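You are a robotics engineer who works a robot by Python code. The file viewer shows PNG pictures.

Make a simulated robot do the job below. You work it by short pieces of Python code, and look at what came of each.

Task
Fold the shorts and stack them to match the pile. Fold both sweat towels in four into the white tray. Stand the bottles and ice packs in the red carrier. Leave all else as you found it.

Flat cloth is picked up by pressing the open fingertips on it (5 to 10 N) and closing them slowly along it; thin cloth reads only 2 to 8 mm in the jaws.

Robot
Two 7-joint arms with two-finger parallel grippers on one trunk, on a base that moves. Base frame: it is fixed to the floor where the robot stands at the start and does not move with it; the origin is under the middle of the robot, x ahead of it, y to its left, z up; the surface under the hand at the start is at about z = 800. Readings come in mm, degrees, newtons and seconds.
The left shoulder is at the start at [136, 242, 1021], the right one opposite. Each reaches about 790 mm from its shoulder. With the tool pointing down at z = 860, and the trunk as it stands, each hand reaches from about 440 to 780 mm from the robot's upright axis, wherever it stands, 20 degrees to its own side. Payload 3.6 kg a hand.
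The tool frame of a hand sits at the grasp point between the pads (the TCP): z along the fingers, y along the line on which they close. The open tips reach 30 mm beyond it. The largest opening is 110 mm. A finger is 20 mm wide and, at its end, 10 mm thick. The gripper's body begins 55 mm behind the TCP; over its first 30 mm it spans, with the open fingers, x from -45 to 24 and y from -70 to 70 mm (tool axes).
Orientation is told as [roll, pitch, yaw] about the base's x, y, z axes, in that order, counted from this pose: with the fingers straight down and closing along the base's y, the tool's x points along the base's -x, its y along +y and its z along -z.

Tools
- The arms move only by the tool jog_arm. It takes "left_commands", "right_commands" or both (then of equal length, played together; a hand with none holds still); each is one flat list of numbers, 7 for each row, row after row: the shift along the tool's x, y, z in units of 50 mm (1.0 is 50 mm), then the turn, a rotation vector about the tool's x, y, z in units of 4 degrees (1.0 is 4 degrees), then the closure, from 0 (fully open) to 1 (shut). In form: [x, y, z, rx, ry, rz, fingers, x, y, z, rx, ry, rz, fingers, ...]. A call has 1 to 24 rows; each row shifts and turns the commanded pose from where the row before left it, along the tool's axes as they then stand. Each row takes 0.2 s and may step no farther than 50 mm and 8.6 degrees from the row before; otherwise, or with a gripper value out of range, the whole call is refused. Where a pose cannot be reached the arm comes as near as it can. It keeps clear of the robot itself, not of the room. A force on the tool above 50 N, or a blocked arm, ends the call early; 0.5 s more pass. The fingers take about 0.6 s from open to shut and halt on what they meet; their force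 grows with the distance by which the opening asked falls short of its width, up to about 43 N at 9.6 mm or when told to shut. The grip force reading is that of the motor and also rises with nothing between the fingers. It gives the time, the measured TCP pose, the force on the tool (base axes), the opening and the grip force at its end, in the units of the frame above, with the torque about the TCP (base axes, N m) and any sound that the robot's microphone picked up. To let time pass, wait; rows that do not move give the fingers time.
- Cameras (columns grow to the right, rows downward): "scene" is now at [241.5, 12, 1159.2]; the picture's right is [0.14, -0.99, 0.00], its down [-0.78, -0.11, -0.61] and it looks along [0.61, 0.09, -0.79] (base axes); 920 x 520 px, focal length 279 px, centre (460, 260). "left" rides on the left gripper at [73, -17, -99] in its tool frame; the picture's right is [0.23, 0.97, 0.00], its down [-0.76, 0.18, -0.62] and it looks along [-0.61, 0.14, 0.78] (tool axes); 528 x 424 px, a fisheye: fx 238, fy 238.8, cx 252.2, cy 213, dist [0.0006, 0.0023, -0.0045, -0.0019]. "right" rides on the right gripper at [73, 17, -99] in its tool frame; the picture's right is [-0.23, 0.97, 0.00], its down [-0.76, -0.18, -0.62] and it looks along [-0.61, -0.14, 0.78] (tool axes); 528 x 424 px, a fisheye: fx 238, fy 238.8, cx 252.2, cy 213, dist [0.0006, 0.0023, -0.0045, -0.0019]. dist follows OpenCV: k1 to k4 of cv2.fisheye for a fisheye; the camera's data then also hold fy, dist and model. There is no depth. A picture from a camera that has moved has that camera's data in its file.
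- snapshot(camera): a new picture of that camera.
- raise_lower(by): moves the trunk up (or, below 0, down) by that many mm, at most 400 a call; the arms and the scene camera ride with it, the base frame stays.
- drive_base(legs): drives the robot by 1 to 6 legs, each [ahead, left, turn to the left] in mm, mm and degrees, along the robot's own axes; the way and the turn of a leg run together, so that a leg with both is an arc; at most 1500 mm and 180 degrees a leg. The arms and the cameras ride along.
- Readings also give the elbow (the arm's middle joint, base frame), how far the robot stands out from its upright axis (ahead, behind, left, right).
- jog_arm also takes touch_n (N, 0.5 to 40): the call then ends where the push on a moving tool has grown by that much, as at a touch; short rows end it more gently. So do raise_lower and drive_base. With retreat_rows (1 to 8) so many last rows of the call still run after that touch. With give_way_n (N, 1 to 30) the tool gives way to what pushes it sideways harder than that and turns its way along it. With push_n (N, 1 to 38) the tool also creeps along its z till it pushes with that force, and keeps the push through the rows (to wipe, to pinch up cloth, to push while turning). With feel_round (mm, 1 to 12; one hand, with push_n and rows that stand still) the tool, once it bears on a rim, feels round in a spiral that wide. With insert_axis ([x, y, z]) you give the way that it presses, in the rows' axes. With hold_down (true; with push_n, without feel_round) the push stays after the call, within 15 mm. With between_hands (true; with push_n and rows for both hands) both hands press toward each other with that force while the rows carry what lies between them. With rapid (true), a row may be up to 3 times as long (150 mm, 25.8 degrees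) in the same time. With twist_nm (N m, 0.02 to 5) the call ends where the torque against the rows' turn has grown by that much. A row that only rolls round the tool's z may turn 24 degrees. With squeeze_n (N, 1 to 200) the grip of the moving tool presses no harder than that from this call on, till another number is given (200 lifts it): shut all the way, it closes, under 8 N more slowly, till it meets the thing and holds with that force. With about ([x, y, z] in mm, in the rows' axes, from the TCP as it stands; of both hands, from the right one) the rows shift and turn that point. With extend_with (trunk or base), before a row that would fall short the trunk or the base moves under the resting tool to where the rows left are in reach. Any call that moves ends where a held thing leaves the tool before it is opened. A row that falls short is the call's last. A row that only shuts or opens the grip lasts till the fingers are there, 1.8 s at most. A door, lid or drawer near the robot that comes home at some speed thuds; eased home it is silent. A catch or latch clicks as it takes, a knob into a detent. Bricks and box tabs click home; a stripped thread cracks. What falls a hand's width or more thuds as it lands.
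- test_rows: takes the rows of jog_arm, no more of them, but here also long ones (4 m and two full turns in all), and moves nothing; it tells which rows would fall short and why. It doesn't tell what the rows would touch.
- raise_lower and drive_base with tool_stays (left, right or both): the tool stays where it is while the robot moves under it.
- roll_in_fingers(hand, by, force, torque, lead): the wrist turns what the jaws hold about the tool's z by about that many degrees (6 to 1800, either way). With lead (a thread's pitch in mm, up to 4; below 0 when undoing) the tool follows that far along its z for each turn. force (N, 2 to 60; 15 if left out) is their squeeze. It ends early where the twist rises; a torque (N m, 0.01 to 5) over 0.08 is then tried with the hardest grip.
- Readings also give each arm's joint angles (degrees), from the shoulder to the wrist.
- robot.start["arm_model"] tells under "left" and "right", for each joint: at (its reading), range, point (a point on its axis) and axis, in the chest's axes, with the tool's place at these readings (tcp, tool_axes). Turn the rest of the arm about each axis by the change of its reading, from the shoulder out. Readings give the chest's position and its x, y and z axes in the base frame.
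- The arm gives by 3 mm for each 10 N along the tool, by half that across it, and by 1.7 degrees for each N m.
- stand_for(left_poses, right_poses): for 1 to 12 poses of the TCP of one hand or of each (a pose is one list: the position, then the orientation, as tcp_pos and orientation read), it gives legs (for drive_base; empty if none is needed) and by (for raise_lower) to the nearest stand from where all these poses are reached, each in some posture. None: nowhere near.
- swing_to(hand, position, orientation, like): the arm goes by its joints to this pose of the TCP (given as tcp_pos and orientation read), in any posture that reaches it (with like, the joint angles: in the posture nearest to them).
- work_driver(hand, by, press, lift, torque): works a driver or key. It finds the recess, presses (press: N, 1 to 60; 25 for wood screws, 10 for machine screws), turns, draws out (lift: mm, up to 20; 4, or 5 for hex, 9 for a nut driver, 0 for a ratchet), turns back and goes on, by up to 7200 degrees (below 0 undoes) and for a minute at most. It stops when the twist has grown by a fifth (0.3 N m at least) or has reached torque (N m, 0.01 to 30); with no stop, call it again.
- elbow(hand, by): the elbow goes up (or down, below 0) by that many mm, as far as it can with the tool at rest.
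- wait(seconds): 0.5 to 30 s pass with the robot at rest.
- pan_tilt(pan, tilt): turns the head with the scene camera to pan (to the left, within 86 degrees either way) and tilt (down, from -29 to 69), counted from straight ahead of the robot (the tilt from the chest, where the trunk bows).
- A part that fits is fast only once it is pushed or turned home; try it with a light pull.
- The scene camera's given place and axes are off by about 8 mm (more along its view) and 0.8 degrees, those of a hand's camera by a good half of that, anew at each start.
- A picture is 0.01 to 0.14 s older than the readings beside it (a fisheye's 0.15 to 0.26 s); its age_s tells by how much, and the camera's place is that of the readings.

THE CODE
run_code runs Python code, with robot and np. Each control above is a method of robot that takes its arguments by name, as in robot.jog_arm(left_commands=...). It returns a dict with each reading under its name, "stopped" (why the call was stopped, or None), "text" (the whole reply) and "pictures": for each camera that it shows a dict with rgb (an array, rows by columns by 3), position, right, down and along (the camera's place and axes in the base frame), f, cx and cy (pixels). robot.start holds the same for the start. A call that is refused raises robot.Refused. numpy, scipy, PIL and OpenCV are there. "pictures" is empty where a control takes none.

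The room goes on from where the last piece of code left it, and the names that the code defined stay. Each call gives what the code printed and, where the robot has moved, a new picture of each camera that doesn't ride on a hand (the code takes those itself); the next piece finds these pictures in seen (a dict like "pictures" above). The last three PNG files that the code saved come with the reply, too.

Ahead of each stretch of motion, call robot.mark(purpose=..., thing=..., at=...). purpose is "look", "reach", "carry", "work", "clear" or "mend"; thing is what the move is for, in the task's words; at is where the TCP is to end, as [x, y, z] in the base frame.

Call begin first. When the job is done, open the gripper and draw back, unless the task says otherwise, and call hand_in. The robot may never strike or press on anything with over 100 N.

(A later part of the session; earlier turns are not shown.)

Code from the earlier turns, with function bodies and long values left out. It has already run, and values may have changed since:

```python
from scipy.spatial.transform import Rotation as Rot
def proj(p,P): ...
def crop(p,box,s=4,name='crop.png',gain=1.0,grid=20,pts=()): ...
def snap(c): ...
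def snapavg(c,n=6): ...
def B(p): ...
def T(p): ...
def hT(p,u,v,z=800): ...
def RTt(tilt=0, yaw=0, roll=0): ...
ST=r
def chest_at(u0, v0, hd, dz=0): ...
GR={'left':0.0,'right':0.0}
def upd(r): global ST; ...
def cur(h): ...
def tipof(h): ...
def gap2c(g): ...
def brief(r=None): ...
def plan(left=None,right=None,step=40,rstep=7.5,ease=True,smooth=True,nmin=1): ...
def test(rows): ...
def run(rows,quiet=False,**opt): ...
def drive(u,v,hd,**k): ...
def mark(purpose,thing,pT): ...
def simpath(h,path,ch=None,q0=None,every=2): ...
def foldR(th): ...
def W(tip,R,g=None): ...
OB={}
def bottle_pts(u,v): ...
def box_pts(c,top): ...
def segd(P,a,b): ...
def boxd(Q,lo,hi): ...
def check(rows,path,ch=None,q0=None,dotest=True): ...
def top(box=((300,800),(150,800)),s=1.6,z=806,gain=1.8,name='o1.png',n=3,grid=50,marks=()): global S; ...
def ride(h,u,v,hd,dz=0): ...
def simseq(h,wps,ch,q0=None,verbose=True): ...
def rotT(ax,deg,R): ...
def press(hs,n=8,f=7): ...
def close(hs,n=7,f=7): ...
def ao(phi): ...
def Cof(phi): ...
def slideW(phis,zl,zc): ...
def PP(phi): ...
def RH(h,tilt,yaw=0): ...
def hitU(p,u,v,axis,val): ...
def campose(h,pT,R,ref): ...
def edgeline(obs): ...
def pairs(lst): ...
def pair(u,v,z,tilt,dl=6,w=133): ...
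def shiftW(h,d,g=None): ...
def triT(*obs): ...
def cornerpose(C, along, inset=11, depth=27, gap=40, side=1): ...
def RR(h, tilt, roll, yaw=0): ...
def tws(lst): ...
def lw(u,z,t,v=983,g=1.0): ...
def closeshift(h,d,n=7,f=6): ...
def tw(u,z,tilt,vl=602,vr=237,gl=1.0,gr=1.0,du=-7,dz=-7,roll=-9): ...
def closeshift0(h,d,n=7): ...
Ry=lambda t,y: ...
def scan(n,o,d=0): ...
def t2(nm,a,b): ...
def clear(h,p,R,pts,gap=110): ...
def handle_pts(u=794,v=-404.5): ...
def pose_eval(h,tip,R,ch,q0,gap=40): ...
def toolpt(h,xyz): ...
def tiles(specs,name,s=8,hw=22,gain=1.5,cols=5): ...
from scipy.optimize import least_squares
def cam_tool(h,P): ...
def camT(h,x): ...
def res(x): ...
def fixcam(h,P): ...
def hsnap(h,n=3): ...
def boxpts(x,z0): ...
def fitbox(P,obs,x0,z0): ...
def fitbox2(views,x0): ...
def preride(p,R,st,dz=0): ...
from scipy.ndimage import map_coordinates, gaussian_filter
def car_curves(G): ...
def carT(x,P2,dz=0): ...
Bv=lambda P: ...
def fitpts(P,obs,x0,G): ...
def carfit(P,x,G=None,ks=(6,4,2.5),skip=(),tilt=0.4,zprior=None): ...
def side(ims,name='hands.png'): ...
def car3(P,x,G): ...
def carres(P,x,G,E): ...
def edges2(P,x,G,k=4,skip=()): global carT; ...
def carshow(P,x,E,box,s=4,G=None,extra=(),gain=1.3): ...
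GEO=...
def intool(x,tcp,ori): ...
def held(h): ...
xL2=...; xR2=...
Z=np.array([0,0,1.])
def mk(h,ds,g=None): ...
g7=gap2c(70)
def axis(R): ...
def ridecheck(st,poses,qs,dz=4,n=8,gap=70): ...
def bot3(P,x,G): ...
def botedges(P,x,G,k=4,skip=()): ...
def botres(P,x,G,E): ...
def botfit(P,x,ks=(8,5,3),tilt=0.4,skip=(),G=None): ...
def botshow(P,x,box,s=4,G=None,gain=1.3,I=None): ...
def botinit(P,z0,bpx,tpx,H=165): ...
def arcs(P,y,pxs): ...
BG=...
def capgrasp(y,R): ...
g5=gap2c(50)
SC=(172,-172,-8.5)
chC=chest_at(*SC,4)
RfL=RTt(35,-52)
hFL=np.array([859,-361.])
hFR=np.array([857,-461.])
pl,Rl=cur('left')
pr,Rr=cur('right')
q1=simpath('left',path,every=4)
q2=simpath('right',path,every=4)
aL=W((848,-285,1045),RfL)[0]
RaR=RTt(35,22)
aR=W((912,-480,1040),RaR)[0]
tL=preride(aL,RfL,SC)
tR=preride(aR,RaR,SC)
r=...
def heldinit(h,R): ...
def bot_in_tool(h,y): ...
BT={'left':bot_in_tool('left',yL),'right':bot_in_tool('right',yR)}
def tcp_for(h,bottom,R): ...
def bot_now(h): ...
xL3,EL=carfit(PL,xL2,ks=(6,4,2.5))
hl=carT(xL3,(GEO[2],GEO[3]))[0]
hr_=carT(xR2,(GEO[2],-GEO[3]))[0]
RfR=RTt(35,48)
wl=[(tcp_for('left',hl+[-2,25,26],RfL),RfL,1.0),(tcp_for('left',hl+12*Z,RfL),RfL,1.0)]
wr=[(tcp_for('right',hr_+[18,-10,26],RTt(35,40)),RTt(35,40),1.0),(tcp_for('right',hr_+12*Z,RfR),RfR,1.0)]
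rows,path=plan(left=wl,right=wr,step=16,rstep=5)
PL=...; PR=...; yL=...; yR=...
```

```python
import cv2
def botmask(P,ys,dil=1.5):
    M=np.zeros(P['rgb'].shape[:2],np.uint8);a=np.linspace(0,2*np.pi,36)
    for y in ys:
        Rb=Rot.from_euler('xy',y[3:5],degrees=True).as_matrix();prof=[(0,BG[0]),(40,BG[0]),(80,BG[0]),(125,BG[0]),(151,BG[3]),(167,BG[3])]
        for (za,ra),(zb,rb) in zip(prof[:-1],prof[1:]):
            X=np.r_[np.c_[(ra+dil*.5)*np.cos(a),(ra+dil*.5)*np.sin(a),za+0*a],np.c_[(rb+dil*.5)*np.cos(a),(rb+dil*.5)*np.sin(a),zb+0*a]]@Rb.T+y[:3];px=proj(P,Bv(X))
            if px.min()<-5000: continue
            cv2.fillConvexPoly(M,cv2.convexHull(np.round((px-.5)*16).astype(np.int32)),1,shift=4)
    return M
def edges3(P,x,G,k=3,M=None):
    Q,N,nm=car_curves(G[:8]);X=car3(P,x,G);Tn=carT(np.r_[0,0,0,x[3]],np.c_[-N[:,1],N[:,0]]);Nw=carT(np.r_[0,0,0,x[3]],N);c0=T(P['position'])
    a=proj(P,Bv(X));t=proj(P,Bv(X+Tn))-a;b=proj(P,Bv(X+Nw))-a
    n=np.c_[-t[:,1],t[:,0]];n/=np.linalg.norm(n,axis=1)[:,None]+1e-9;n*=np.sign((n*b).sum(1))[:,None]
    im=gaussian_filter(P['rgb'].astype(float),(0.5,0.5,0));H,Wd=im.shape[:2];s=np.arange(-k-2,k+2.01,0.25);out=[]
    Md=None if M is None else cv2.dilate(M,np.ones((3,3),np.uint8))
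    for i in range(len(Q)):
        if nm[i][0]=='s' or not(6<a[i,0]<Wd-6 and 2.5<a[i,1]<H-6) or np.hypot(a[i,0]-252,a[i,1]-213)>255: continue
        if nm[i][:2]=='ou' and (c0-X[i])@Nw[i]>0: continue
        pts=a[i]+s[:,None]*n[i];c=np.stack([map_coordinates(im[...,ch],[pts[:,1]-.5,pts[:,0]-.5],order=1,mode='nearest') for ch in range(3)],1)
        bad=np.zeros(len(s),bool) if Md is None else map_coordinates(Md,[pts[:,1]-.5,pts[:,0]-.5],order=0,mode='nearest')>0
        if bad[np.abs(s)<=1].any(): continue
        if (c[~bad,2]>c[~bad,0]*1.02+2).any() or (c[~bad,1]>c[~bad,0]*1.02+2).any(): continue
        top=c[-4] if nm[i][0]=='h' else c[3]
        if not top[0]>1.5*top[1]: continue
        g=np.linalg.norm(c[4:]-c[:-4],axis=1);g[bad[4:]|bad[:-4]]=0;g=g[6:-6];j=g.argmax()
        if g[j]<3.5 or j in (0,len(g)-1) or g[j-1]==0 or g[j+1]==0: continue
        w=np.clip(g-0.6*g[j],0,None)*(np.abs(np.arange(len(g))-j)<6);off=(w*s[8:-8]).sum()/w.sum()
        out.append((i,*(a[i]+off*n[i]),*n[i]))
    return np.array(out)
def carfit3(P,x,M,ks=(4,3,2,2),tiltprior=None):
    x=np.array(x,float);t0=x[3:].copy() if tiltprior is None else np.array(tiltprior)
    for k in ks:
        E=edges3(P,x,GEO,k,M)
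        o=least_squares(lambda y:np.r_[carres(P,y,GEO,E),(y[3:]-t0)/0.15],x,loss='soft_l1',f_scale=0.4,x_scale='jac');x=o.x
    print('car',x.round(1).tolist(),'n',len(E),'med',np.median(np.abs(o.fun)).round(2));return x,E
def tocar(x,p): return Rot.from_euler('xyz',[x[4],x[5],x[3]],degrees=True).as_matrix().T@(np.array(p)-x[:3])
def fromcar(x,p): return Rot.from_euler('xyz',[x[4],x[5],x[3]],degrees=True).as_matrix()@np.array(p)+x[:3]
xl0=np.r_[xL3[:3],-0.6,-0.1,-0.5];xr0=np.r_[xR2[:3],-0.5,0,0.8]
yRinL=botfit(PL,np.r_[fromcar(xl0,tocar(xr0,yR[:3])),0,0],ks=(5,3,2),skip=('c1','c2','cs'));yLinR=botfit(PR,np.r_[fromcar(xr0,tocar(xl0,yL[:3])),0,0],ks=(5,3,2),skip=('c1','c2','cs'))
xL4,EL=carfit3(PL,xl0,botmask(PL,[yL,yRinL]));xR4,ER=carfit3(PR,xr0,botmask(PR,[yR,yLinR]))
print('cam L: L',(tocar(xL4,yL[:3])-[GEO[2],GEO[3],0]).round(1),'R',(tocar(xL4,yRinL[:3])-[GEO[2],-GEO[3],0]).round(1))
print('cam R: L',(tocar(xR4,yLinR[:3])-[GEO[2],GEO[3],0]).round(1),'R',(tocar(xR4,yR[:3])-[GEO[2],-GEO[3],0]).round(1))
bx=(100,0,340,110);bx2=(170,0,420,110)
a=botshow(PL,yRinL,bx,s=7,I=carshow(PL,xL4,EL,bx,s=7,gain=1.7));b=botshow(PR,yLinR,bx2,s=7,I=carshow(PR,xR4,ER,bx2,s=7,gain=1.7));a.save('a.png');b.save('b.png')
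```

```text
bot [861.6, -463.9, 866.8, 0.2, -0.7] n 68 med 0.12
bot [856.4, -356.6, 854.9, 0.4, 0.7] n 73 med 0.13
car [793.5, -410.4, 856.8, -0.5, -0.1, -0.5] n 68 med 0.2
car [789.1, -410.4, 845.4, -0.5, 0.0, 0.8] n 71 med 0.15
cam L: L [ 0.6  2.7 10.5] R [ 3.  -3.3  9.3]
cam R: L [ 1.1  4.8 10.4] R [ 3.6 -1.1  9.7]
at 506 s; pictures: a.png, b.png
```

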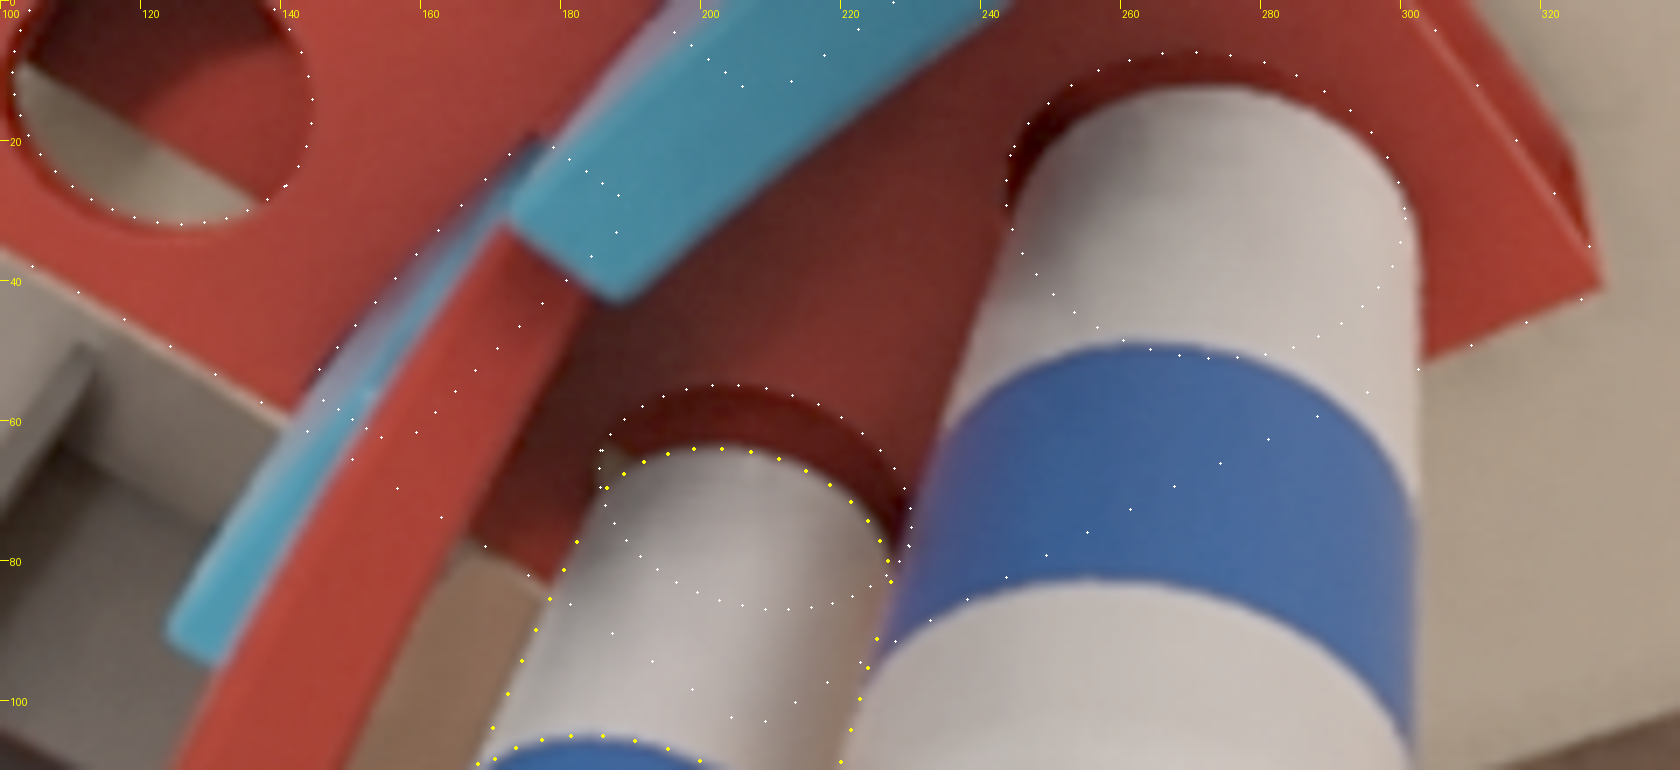

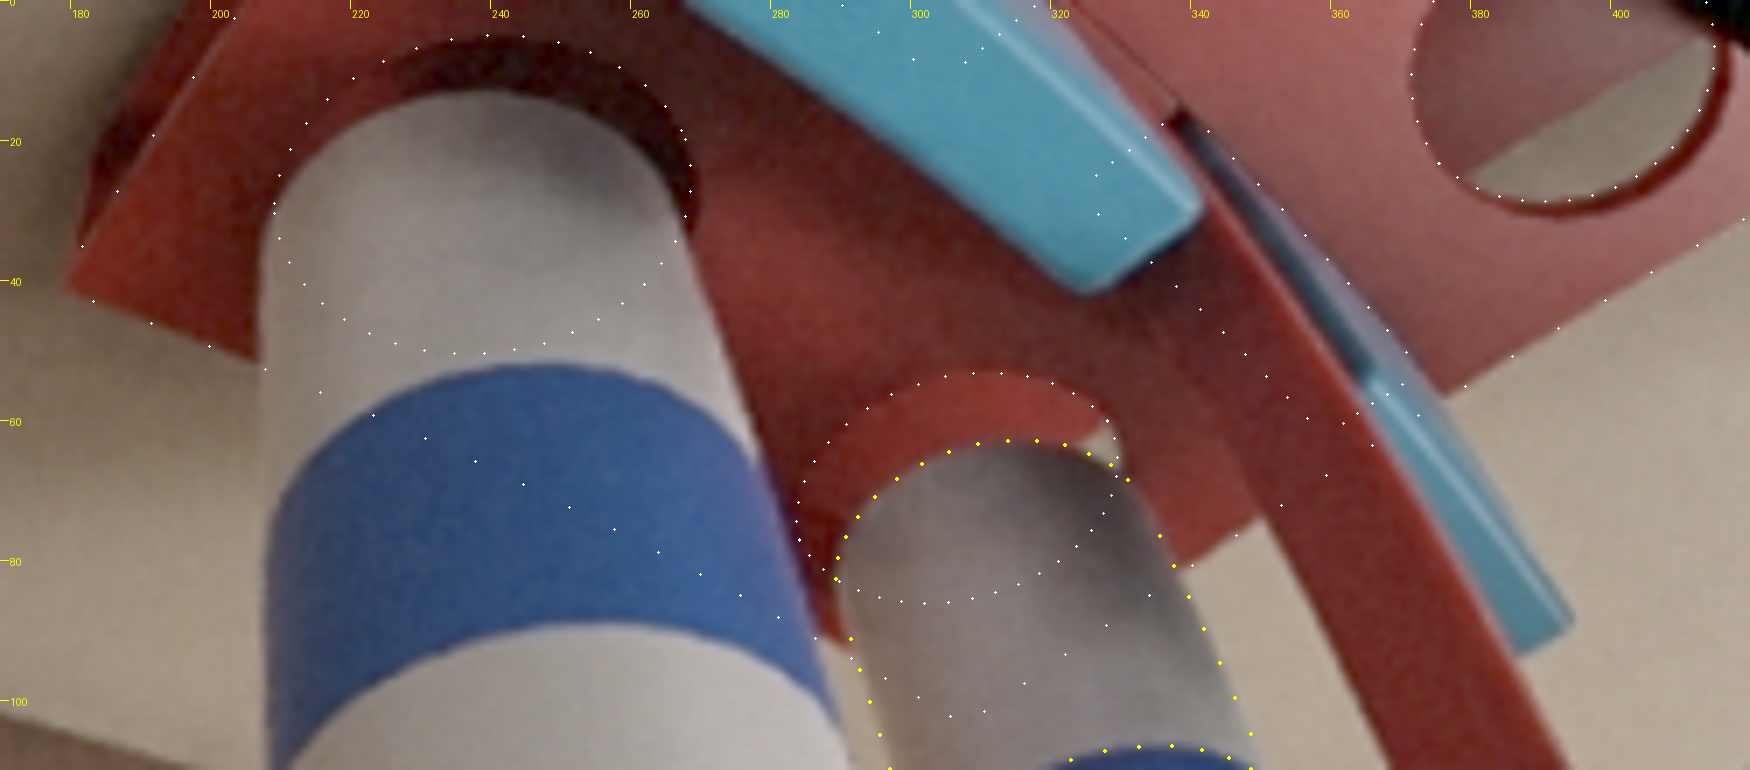

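```python
BG=BG*0.993
dl=np.array([-0.2,-3.5,-3]);dr=np.array([-2.8,1.9,-2])
seq=[-4*Z,-4*Z,-4*Z]+[-5*Z]*10
rows={'left':mk('left',[dl]+seq),'right':mk('right',[dr]+seq)}
z0=(tipof('left')[2],tipof('right')[2])
tx=test(rows);print(tx)
if 'short' not in tx:
    r=run(rows,touch_n=6)
    print('down',z0[0]-tipof('left')[2],z0[1]-tipof('right')[2],ST['left_wrist_torque'],ST['right_wrist_torque'])
    snap('left');PL=hsnap('left');PR=hsnap('right')
    side([crop(PL,(150,0,350,220),s=4.5,name=None,gain=1.4),crop(PR,(160,0,360,220),s=4.5,name=None,gain=1.4)])
```

```text
every row is in reach
t=509.4 stop=stopped in row 14 (left hand): the force on the tool changed by as much as was asked; the commanded pose now lies on the row's line, as far along as the tool got base=[ 174.5 -175.2] hd=-8.4 chest z=1140.5
 left: tcp[ 852.8 -355.9  991.6] tip[ 863.5 -369.4  967. ] o[  0.3 -35.  -52.2] F[ 0.  -0.1 -1.5] gap 35.3 gf 25.0 q[ 90  -9 -56  40  79 -81  22] el[ 586.  -66. 1097.]
 right: tcp[ 850.  -468.3  979. ] tip[ 861.6 -455.4  954.5] o[  0.1 -35.2  48. ] F[-0.2  0.1 -1.4] gap 35.0 gf 25.6 q[ 86  26 -54  54 108 -90 -10] el[ 494. -582. 1078.]
 left joints allow a turn about the tool's z of: [190.0, -150.0] | right joints allow a turn about the tool's z of: [190.0, -160.0] | stopped in row 14 (left hand): the force on the tool changed by as much as was asked; the commanded pose now lies on the row's line, as far along as the tool got
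down 54.26981808982714 54.06996762326867 [0.12, -0.03, 0.02] [-0.03, -0.05, -0.08]
at 509 s; pictures: scene, hands.png
```

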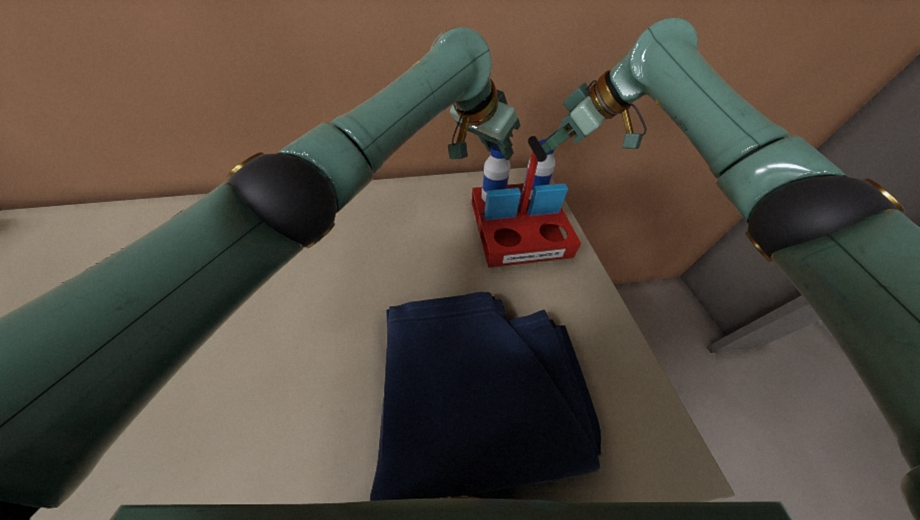

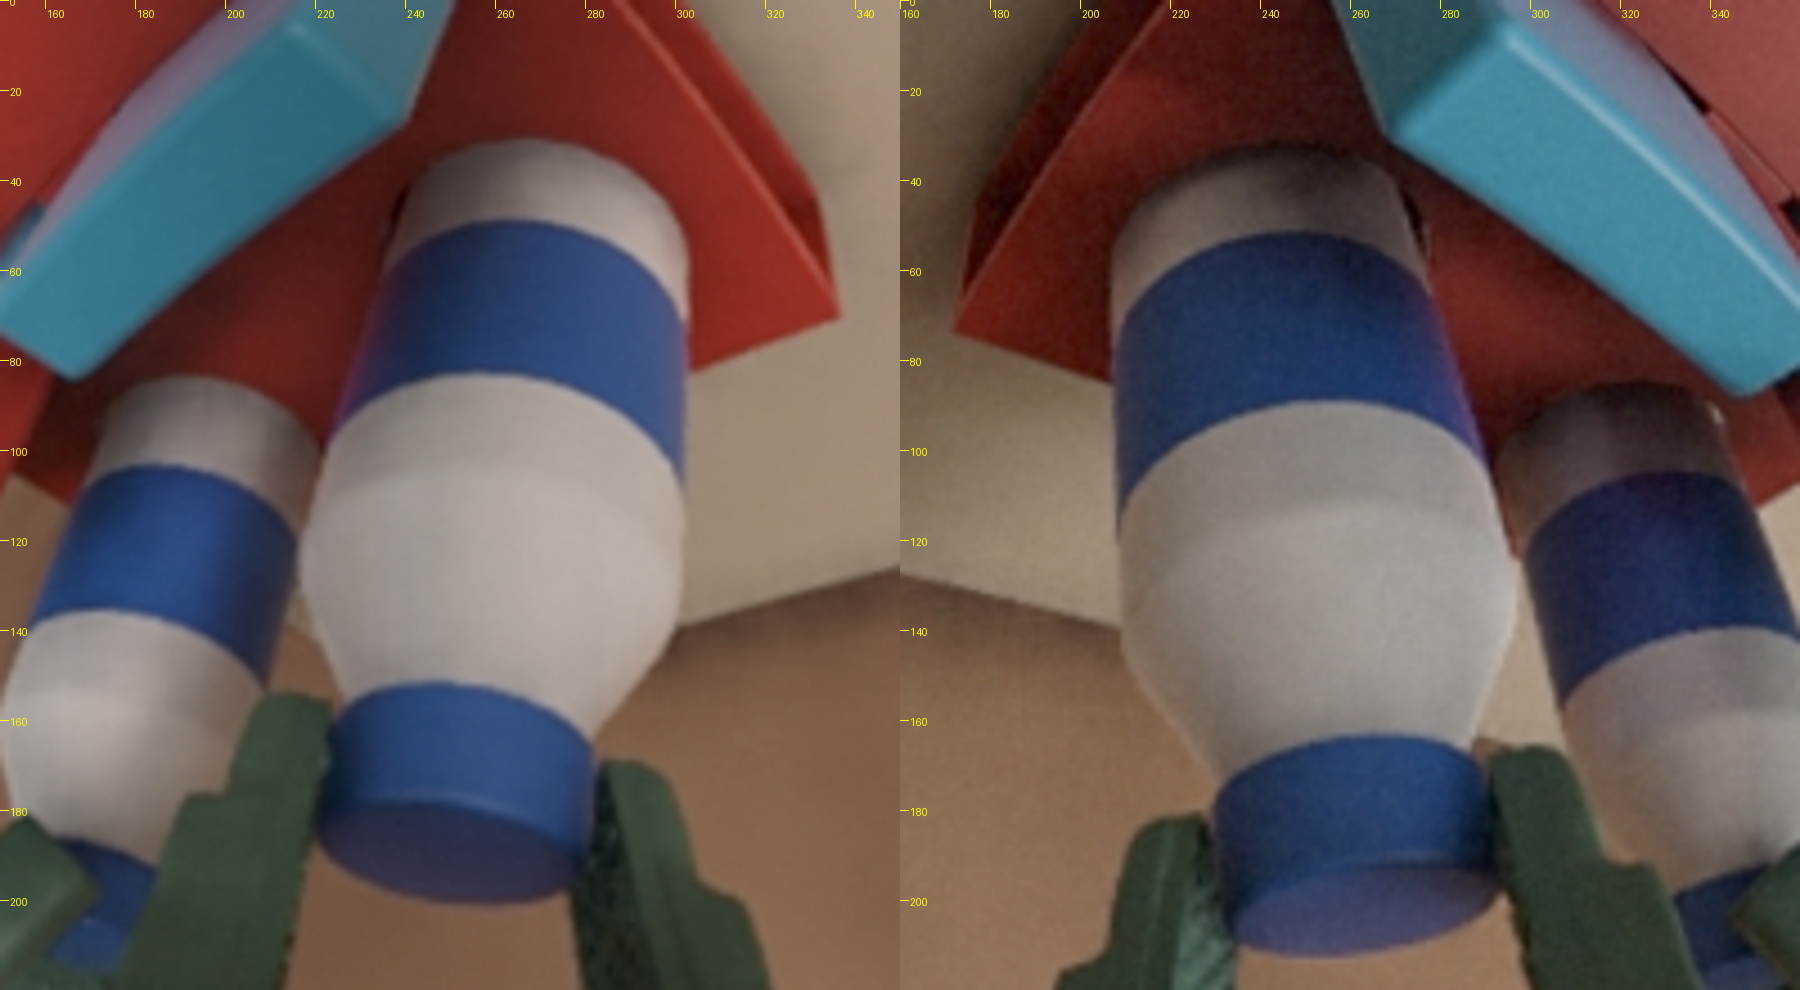

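```python
g=gap2c(48)
mark('clear','bottles',W((850,-345,1020),RfL)[0])
run({'left':mk('left',[0*Z],g),'right':mk('right',[0*Z],g)})
OB['fL']=bottle_pts(859,-361)+[0,0,10];OB['fR']=bottle_pts(857,-460)+[0,0,8]
SD=(-120,790,0);chD=chest_at(*SD,4)
c3=np.array([376,830,964.]);c4=np.array([428,734,954.]);Rb3=RTt(35,-50);Rb4=RTt(35,45)
pL=W(c3-40*axis(Rb3)+55*Z,Rb3)[0];pR=W(c4-40*axis(Rb4)+65*Z,Rb4)[0]
tL=preride(pL,Rb3,SD);tR=preride(pR,Rb4,SD);print(tL[0],tR[0])
pl,Rl=cur('left');pr,Rr=cur('right')
wl=[(pl-35*axis(Rl)+5*Z,Rl,g),(pl+[-70,70,75],RTt(35,-54),g),(*tL,g7)]
wr=[(pr-35*axis(Rr)+5*Z,Rr,g),(pr+[-75,-20,100],RTt(35,44),g),(*tR,g7)]
rows,path=plan(left=wl,right=wr,step=38)
kk={k:OB.pop(k) for k in ('fL','fR')}
ok=check(rows,path);OB.update(kk);q1=simpath('left',path,every=2);q2=simpath('right',path,every=2)
ridecheck(SD,{'left':tL,'right':tR},{'left':q1,'right':q2},n=20)
kk={k:OB.pop(k) for k in ('b3','b4')}
simseq('left',[(pL,Rb3),W(c3-40*axis(Rb3),Rb3),W(c3+7*axis(Rb3),Rb3)],chD,q1)
simseq('right',[(pR,Rb4),W(c4-40*axis(Rb4),Rb4),W(c4+7*axis(Rb4),Rb4)],chD,q2)
OB.update(kk)
```

```text
t=510.6 stop=None base=[ 174.5 -175.2] hd=-8.4 chest z=1140.3
 left: tcp[ 853.5 -355.2  990.5] tip[ 864.1 -368.7  965.9] o[  0.2 -35.  -52.2] F[-0.1 -0.7  0.1] gap 48.0 gf 0.0 q[ 90 -10 -56  40  79 -81  21] el[ 586.  -66. 1097.]
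 right: tcp[ 849.6 -467.5  979. ] tip[ 861.2 -454.7  954.5] o[  0.1 -35.2  48. ] F[-0.4  0.4  0.4] gap 48.0 gf 0.1 q[ 86  26 -54  54 108 -90 -10] el[ 495. -582. 1077.]
 left joints allow a turn about the tool's z of: [190.0, -150.0] | right joints allow a turn about the tool's z of: [190.0, -160.0]
[ 650.  -173.9 1076.3] [ 676.2 -334.6 1076.3]
  left n 10 clear (14, 'handle/fing', 0) ik err 0.0 margin 15 q [  88.   35.  -55.  123.  111. -108.   66.] elb [ 583.  172. 1093.]
  right n 10 clear (17, 'handle/fing', 1) ik err 0.0 margin 30 q [ 95.  38. -65. 114. 107. -98.  59.] elb [ 461. -636. 1123.]
  every row is in reach
   left 0 [ 849. -349. 1007.] [ 91.  -8. -55.  44.  80. -84.  24.] e 0.0 elb [ 589.  -57. 1099.]
   left 2 [ 814. -313. 1052.] [ 90.   3. -55.  67.  88. -97.  38.] e 0.0 elb [ 603.   -2. 1094.]
   left 4 [ 766. -269. 1068.] [  89.   14.  -56.   87.   96. -104.   50.] e 0.0 elb [ 607.   57. 1088.]
   left 6 [ 716. -227. 1074.] [  88.   23.  -56.  104.  103. -107.   58.] e 0.0 elb [ 601.  110. 1087.]
   left 8 [ 664. -185. 1076.] [  88.   33.  -56.  120.  109. -108.   64.] e 0.0 elb [ 588.  160. 1091.]
   left 9 [ 650. -174. 1076.] [  88.   35.  -55.  123.  111. -108.   66.] e 0.0 elb [ 583.  172. 1093.]
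   right 0 [ 845. -476.  994.] [ 87.  27. -54.  55. 110. -92.  -8.] e 0.0 elb [ 491. -588. 1083.]
   right 2 [ 806. -486. 1057.] [ 91.  36. -54.  70. 116. -99.   5.] e 0.0 elb [ 468. -626. 1105.]
   right 4 [ 759. -484. 1079.] [ 91.  44. -55.  86. 118. -99.  18.] e 0.0 elb [ 438. -658. 1110.]
   right 6 [ 719. -440. 1079.] [ 91.  46. -58. 101. 115. -97.  32.] e 0.0 elb [ 427. -668. 1110.]
   right 8 [ 684. -359. 1077.] [ 94.  41. -63. 113. 109. -97.  53.] e 0.0 elb [ 450. -647. 1119.]
   right 9 [ 676. -335. 1076.] [ 95.  38. -65. 114. 107. -98.  59.] e 0.0 elb [ 461. -636. 1123.]
 ride left (76, 'b3/upper', np.float64(0.65))
 ride right (61, 'handle/fing', np.float64(0.0))
  left 0 [ 350.  861. 1021.] [  78.   37.  -56.  127.  101. -104.   62.] err 0.0 m 17 (329, 'tray/fing') elb [ 220. 1197. 1050.] wr [ 280.  944. 1177.]
  left 1 [368. 840. 983.] [  73.   33.  -58.  122.   92. -101.   58.] err 0.0 m 18 (298, 'tray/fing') elb [ 222. 1177. 1021.] wr [ 297.  923. 1138.]
  right 0 [ 400.  706. 1011.] [ 86.  39. -66. 117.  96. -92.  57.] err 0.0 m 27 (316, 'tray/fing') elb [ 226.  369. 1081.] wr [ 323.  628. 1167.]
  right 1 [419. 725. 973.] [ 82.  35. -68. 112.  89. -89.  54.] err 0.0 m 27 (278, 'tray/fing') elb [ 232.  389. 1056.] wr [ 342.  647. 1128.]
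at 511 s; pictures: scene
```

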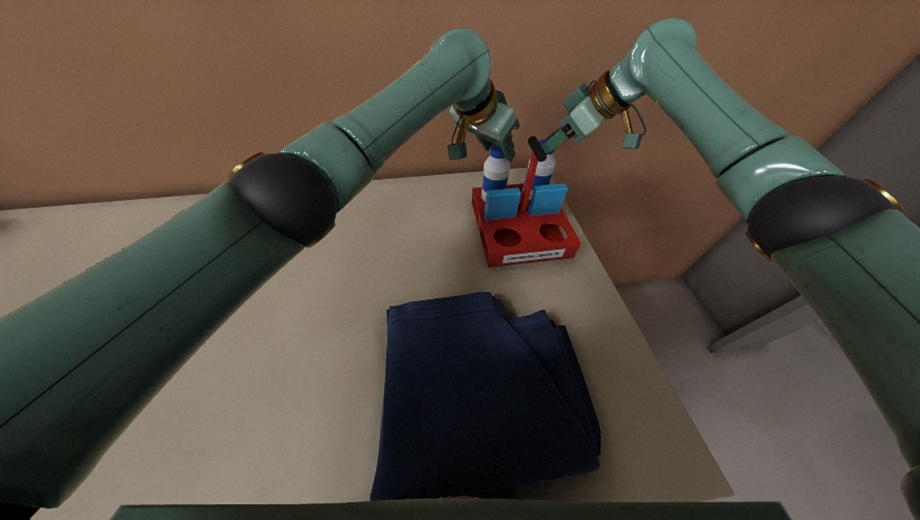

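```python
wl=[(pl+[-8,16,36],Rl,g),(pl+[-55,75,80],RTt(35,-54),g),(*tL,g7)]
wr=[(pr+[-9,-16,36],Rr,g),(pr+[-60,-30,105],RTt(35,44),g),(*tR,g7)]
rows,path=plan(left=wl,right=wr,step=36)
kk={k:OB.pop(k) for k in ('fL','fR')}
ok=check(rows,path);OB.update(kk)
if ok:
    r=run(rows)
    if not r['stopped']:
        mark('reach','bottles',W(c3+7*axis(Rb3),Rb3)[0]);r=drive(*SD)
    if not r['stopped']:
        rows,path=plan(left=[W(c3-42*axis(Rb3),Rb3,g7)],right=[W(c4-42*axis(Rb4)+6*Z,Rb4,g7)],step=25)
        if check(rows,path):
            run(rows);snap('left')
            PL=hsnap('left');PR=hsnap('right');S=snapavg('scene',3)
            side([crop(PL,(130,0,350,240),s=4,name=None,gain=1.3),crop(PR,(160,0,380,240),s=4,name=None,gain=1.3)])
```

```text
left n 11 clear (14, 'handle/fing', 0) ik err 0.0 margin 15 q [  88.   35.  -55.  123.  111. -108.   66.] elb [ 583.  172. 1092.]
  right n 11 clear (19, 'handle/fing', 1) ik err 0.0 margin 30 q [ 95.  38. -64. 114. 107. -98.  59.] elb [ 461. -636. 1122.]
  every row is in reach
t=514.3 stop=None base=[ 174.5 -175.2] hd=-8.4 chest z=1140.3
 left: tcp[ 650.  -174.5 1077.3] tip[ 659.1 -189.2 1052.7] o[ -0.1 -35.  -58.2] F[-0.3 -0.8  0.4] gap 71.0 gf 0.0 q[  87   35  -54  123  111 -110   66] el[ 583.  169. 1089.]
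 right: tcp[ 676.9 -334.1 1074.9] tip[ 690.7 -323.8 1050.3] o[  0.1 -34.9  36.5] F[-0.6  0.4  0.4] gap 71.0 gf 0.0 q[ 95  38 -64 114 107 -98  59] el[ 461. -635. 1121.]
 left joints allow a turn about the tool's z of: [260.0, -110.0] | right joints allow a turn about the tool's z of: [120.0, -240.0]
t=520.6 stop=None base=[-109.7  771.8] hd=-1.2 chest z=1140.6
 left: tcp[ 361.1  832.3 1077.2] tip[ 371.9  818.9 1052.6] o[ -0.1 -35.  -51. ] F[-0.1 -0.8  0.4] gap 71.0 gf 0.1 q[  87   35  -54  123  111 -110   66] el[ 252. 1165. 1089.]
 right: tcp[ 407.4  676.3 1075.2] tip[ 419.8  688.3 1050.6] o[  0.1 -35.   43.8] F[-0.5 -0.2  0.6] gap 71.0 gf 0.2 q[ 95  38 -64 115 107 -98  59] el[ 232.  351. 1122.]
  left n 4 clear (30, 'b3/fing', 3) ik err 0.0 margin 14 q [  76.   41.  -52.  130.  103. -105.   62.] elb [ 220. 1196. 1048.]
  right n 4 clear (28, 'b4/fing', 3) ik err 0.0 margin 27 q [ 88.  35. -67. 117.  96. -94.  60.] elb [ 237.  366. 1085.]
  every row is in reach
t=521.8 stop=None base=[-109.6  771.8] hd=-1.2 chest z=1140.5
 left: tcp[ 348.5  861.7 1022.9] tip[359.6 848.4 998.4] o[ -0.1 -35.2 -49.9] F[-0.1 -0.8  0.5] gap 71.0 gf 0.0 q[  76   42  -53  130  103 -104   62] el[ 220. 1198. 1050.]
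 right: tcp[ 398.5  705.  1018.7] tip[410.5 717.2 994.1] o[  0.3 -34.9  44.8] F[-0.6 -0.1  0.3] gap 71.0 gf 0.1 q[ 88  35 -67 117  97 -94  60] el[ 237.  365. 1087.]
 left joints allow a turn about the tool's z of: [250.0, -110.0] | right joints allow a turn about the tool's z of: [110.0, -230.0]
at 522 s; pictures: scene, hands.png
```

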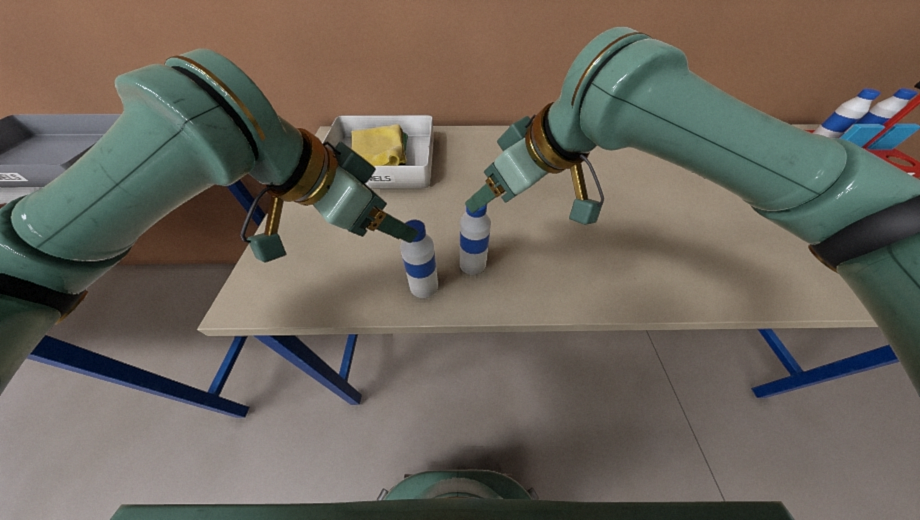

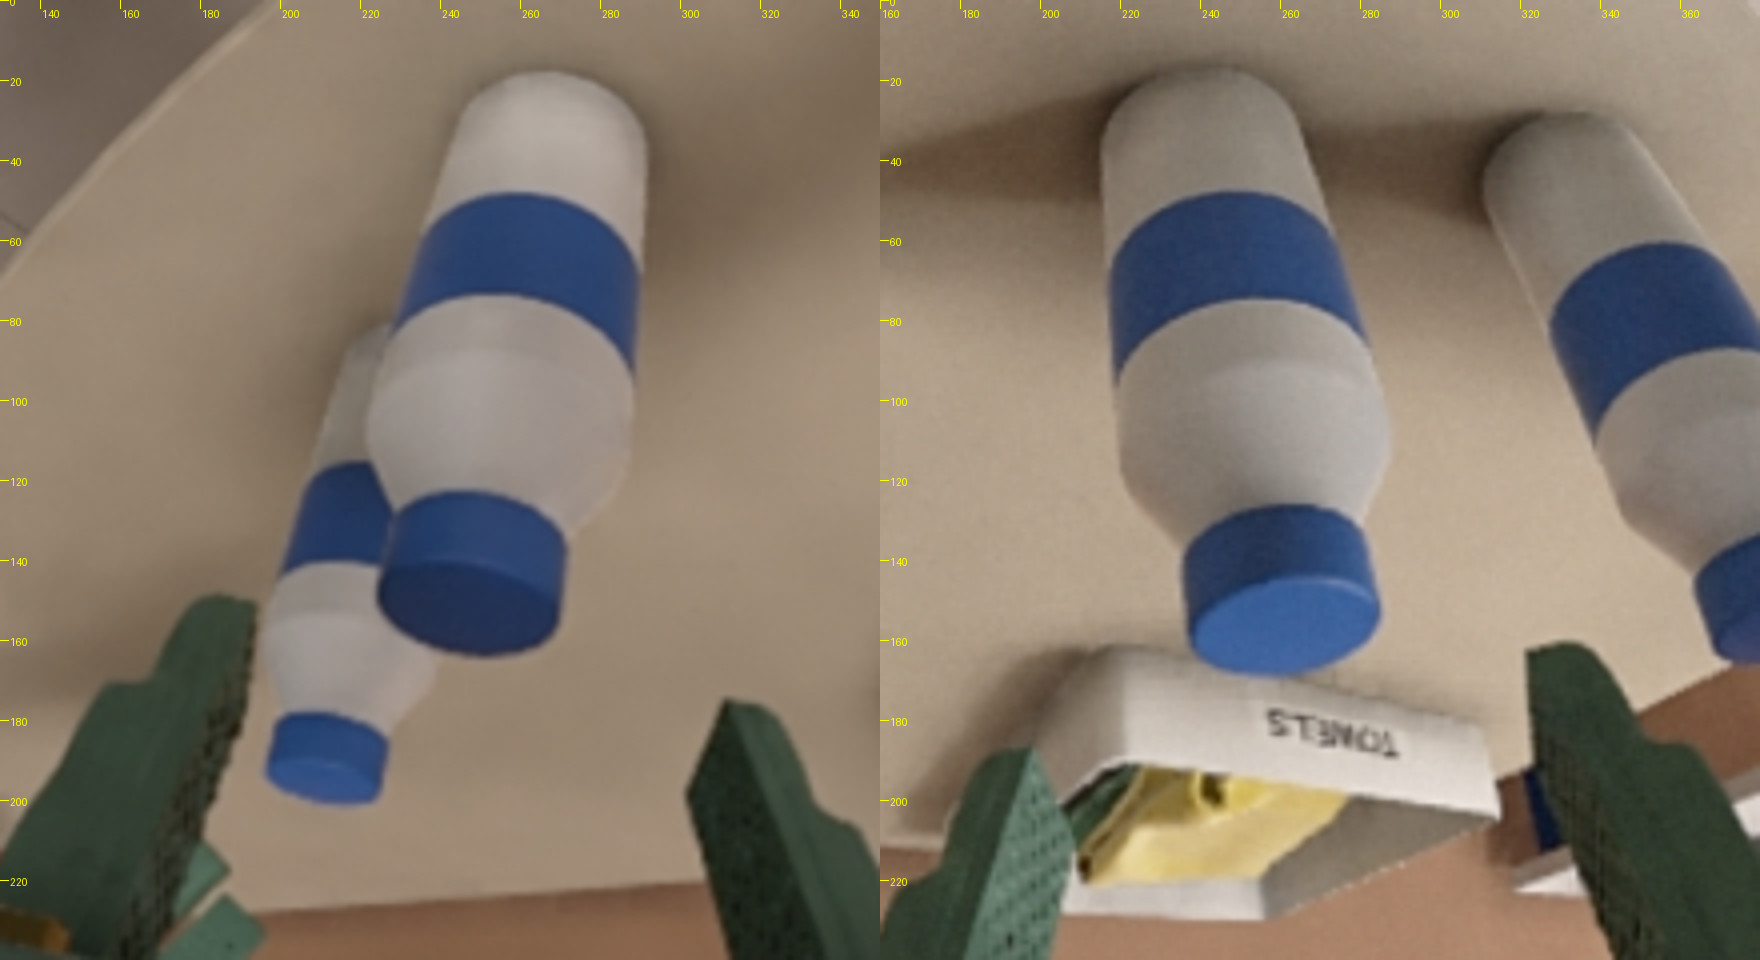

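```python
yL=botfit(PL,botinit(PL,805,None,(247,152),165));yR=botfit(PR,botinit(PR,795,None,(261,156.5),165))
tl=capgrasp(yL,Rb3)+1.0*axis(Rb3);tr=capgrasp(yR,Rb4)+1.0*axis(Rb4);print(tl,tr)
S=snapavg('scene',8);PR8=hsnap('right',6)
side([crop(S,(335,105,440,195),s=9,name=None,gain=1.0,grid=10),crop(PR8,(195,170,300,235),s=9,name=None,gain=1.0,grid=10)],'a.png')
side([botshow(PL,yL,(190,10,310,190),s=4),botshow(PR,yR,(190,10,310,190),s=4)])
```

```text
bot [371.0, 832.1, 805.8, 0.0, -0.4] n 108 med 0.15
bot [419.9, 731.0, 798.3, 0.1, 0.7] n 107 med 0.17
[374.4 826.6 959.4] [426.8 735.7 951.9]
at 522 s; pictures: a.png, hands.png
```

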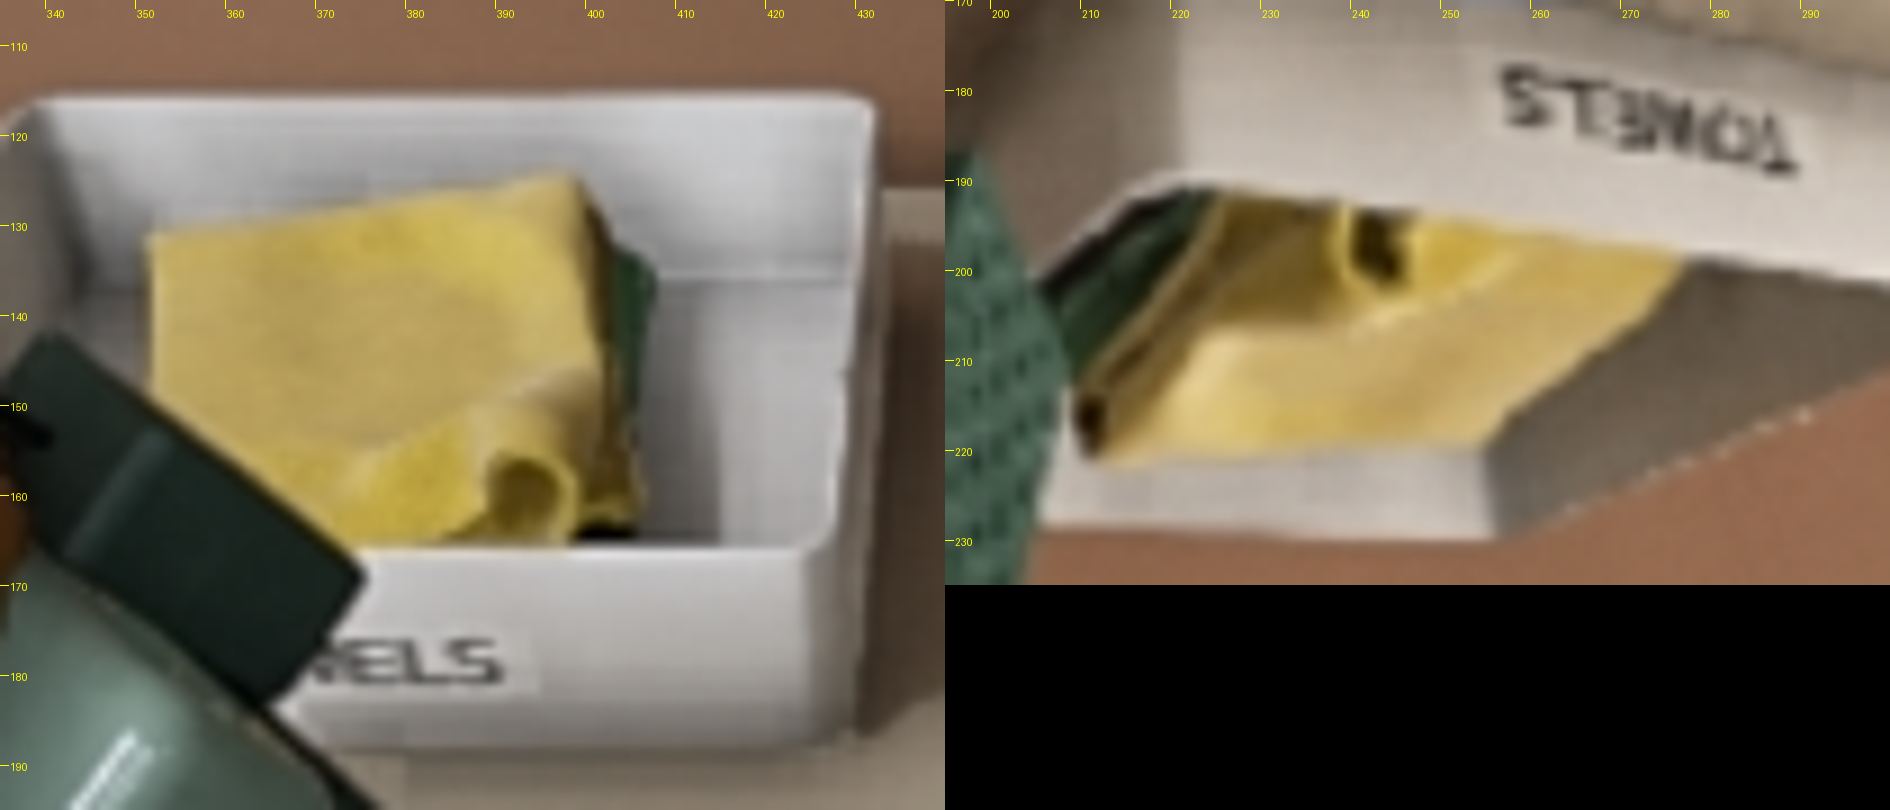

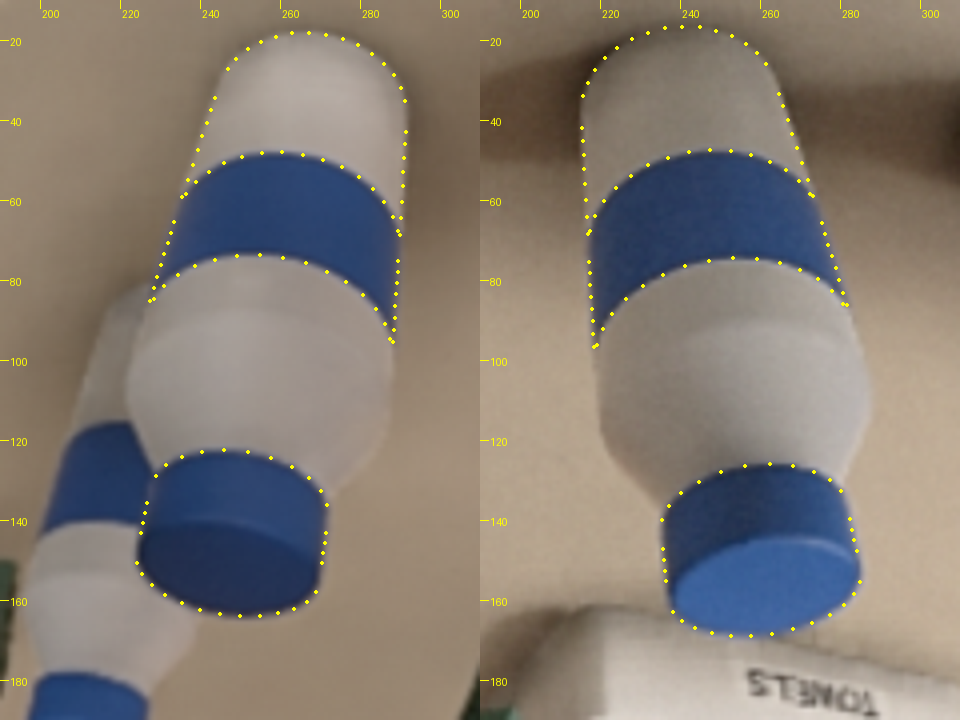

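```python
triT((S,392.5,154.5),(PR8,243,203.5))
triT((S,399,124.3),(PR8,211,221.5))
triT((S,351.3,131.3),(PR8,256,219))
triT((S,399,146),(PR8,223,207))
triT((S,432,116),(PR8,204,228.5))
print(hT(S,392.5,154.5,870),hT(S,398.5,160,858),hT(S,388.5,160,858),hT(S,406,161,840))
```

```text
[758.5 938.4 857.7] [array([-0.4,  1.7]), array([-0.9,  1.7])]
[961.7 947.8 840.4] [array([-0.5,  1.3]), array([-0.7,  1.1])]
[ 915.1 1088.9  840.9] [array([-0.4,  2. ]), array([-0.9,  1.6])]
[852. 936. 831.] [array([-0.2,  0.8]), array([-0.5,  0.8])]
[781.6 832.7 931.8] [array([-2.6,  8.2]), array([-4. ,  8.2])]
[746.4 933.6 870. ] [739.6 919.  858. ] [740.1 945.6 858. ] [762.9 904.2 840. ]
at 522 s; pictures: none, as the robot has not moved
```

```python
kk={k:OB.pop(k) for k in ('b3','b4')}
rows,path=plan(left=[W(tl-18*axis(Rb3),Rb3,gap2c(58)),W(tl,Rb3,g5)],right=[W(tr-18*axis(Rb4),Rb4,gap2c(58)),W(tr,Rb4,g5)],step=14)
if check(rows,path):
    run(rows);snap('left')
    PL=hsnap('left');PR=hsnap('right')
    yL2=botfit(PL,yL);yR2=botfit(PR,yR)
    side([botshow(PL,yL2,(180,0,330,240),s=3.5),botshow(PR,yR2,(170,0,330,240),s=3.5)])
    EE={}
    for h,y,R in (('left',yL2,Rb3),('right',yR2,Rb4)): EE[h]=cur(h)[1].T@B(capgrasp(y,R)-tipof(h));print(h,'want-tip in tool',EE[h].round(1))
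```

```text
left n 5 clear (302, 'tray/fing', 4) ik err 0.0 margin 14 q [  71.   37.  -55.  126.   94. -102.   59.] elb [ 222. 1177. 1020.]
  right n 5 clear (283, 'tray/fing', 4) ik err 0.0 margin 27 q [ 83.  32. -69. 112.  88. -90.  57.] elb [ 240.  384. 1059.]
  every row is in reach
t=523.2 stop=None base=[-109.6  771.8] hd=-1.2 chest z=1139.8
 left: tcp[364.2 839.5 984.2] tip[375.1 826.4 959.5] o[ -0.2 -34.6 -50. ] F[-0.1 -0.8  0.4] gap 50.2 gf 0.1 q[  71   37  -55  126   95 -103   60] el[ 223. 1175. 1019.]
 right: tcp[414.8 723.9 977. ] tip[426.9 736.1 952.4] o[  0.2 -35.   44.9] F[-0.2  0.3  0.4] gap 50.2 gf 0.0 q[ 83  32 -69 113  89 -90  57] el[ 241.  384. 1059.]
 left joints allow a turn about the tool's z of: [230.0, -110.0] | right joints allow a turn about the tool's z of: [110.0, -230.0]
bot [374.1, 828.9, 805.4, -0.0, -0.5] n 108 med 0.16
bot [421.2, 731.7, 799.2, 0.3, 0.5] n 105 med 0.2
left want-tip in tool [-2.8 -0.   1.4]
right want-tip in tool [-0.5 -0.5 -1.1]
at 523 s; pictures: scene, hands.png
```

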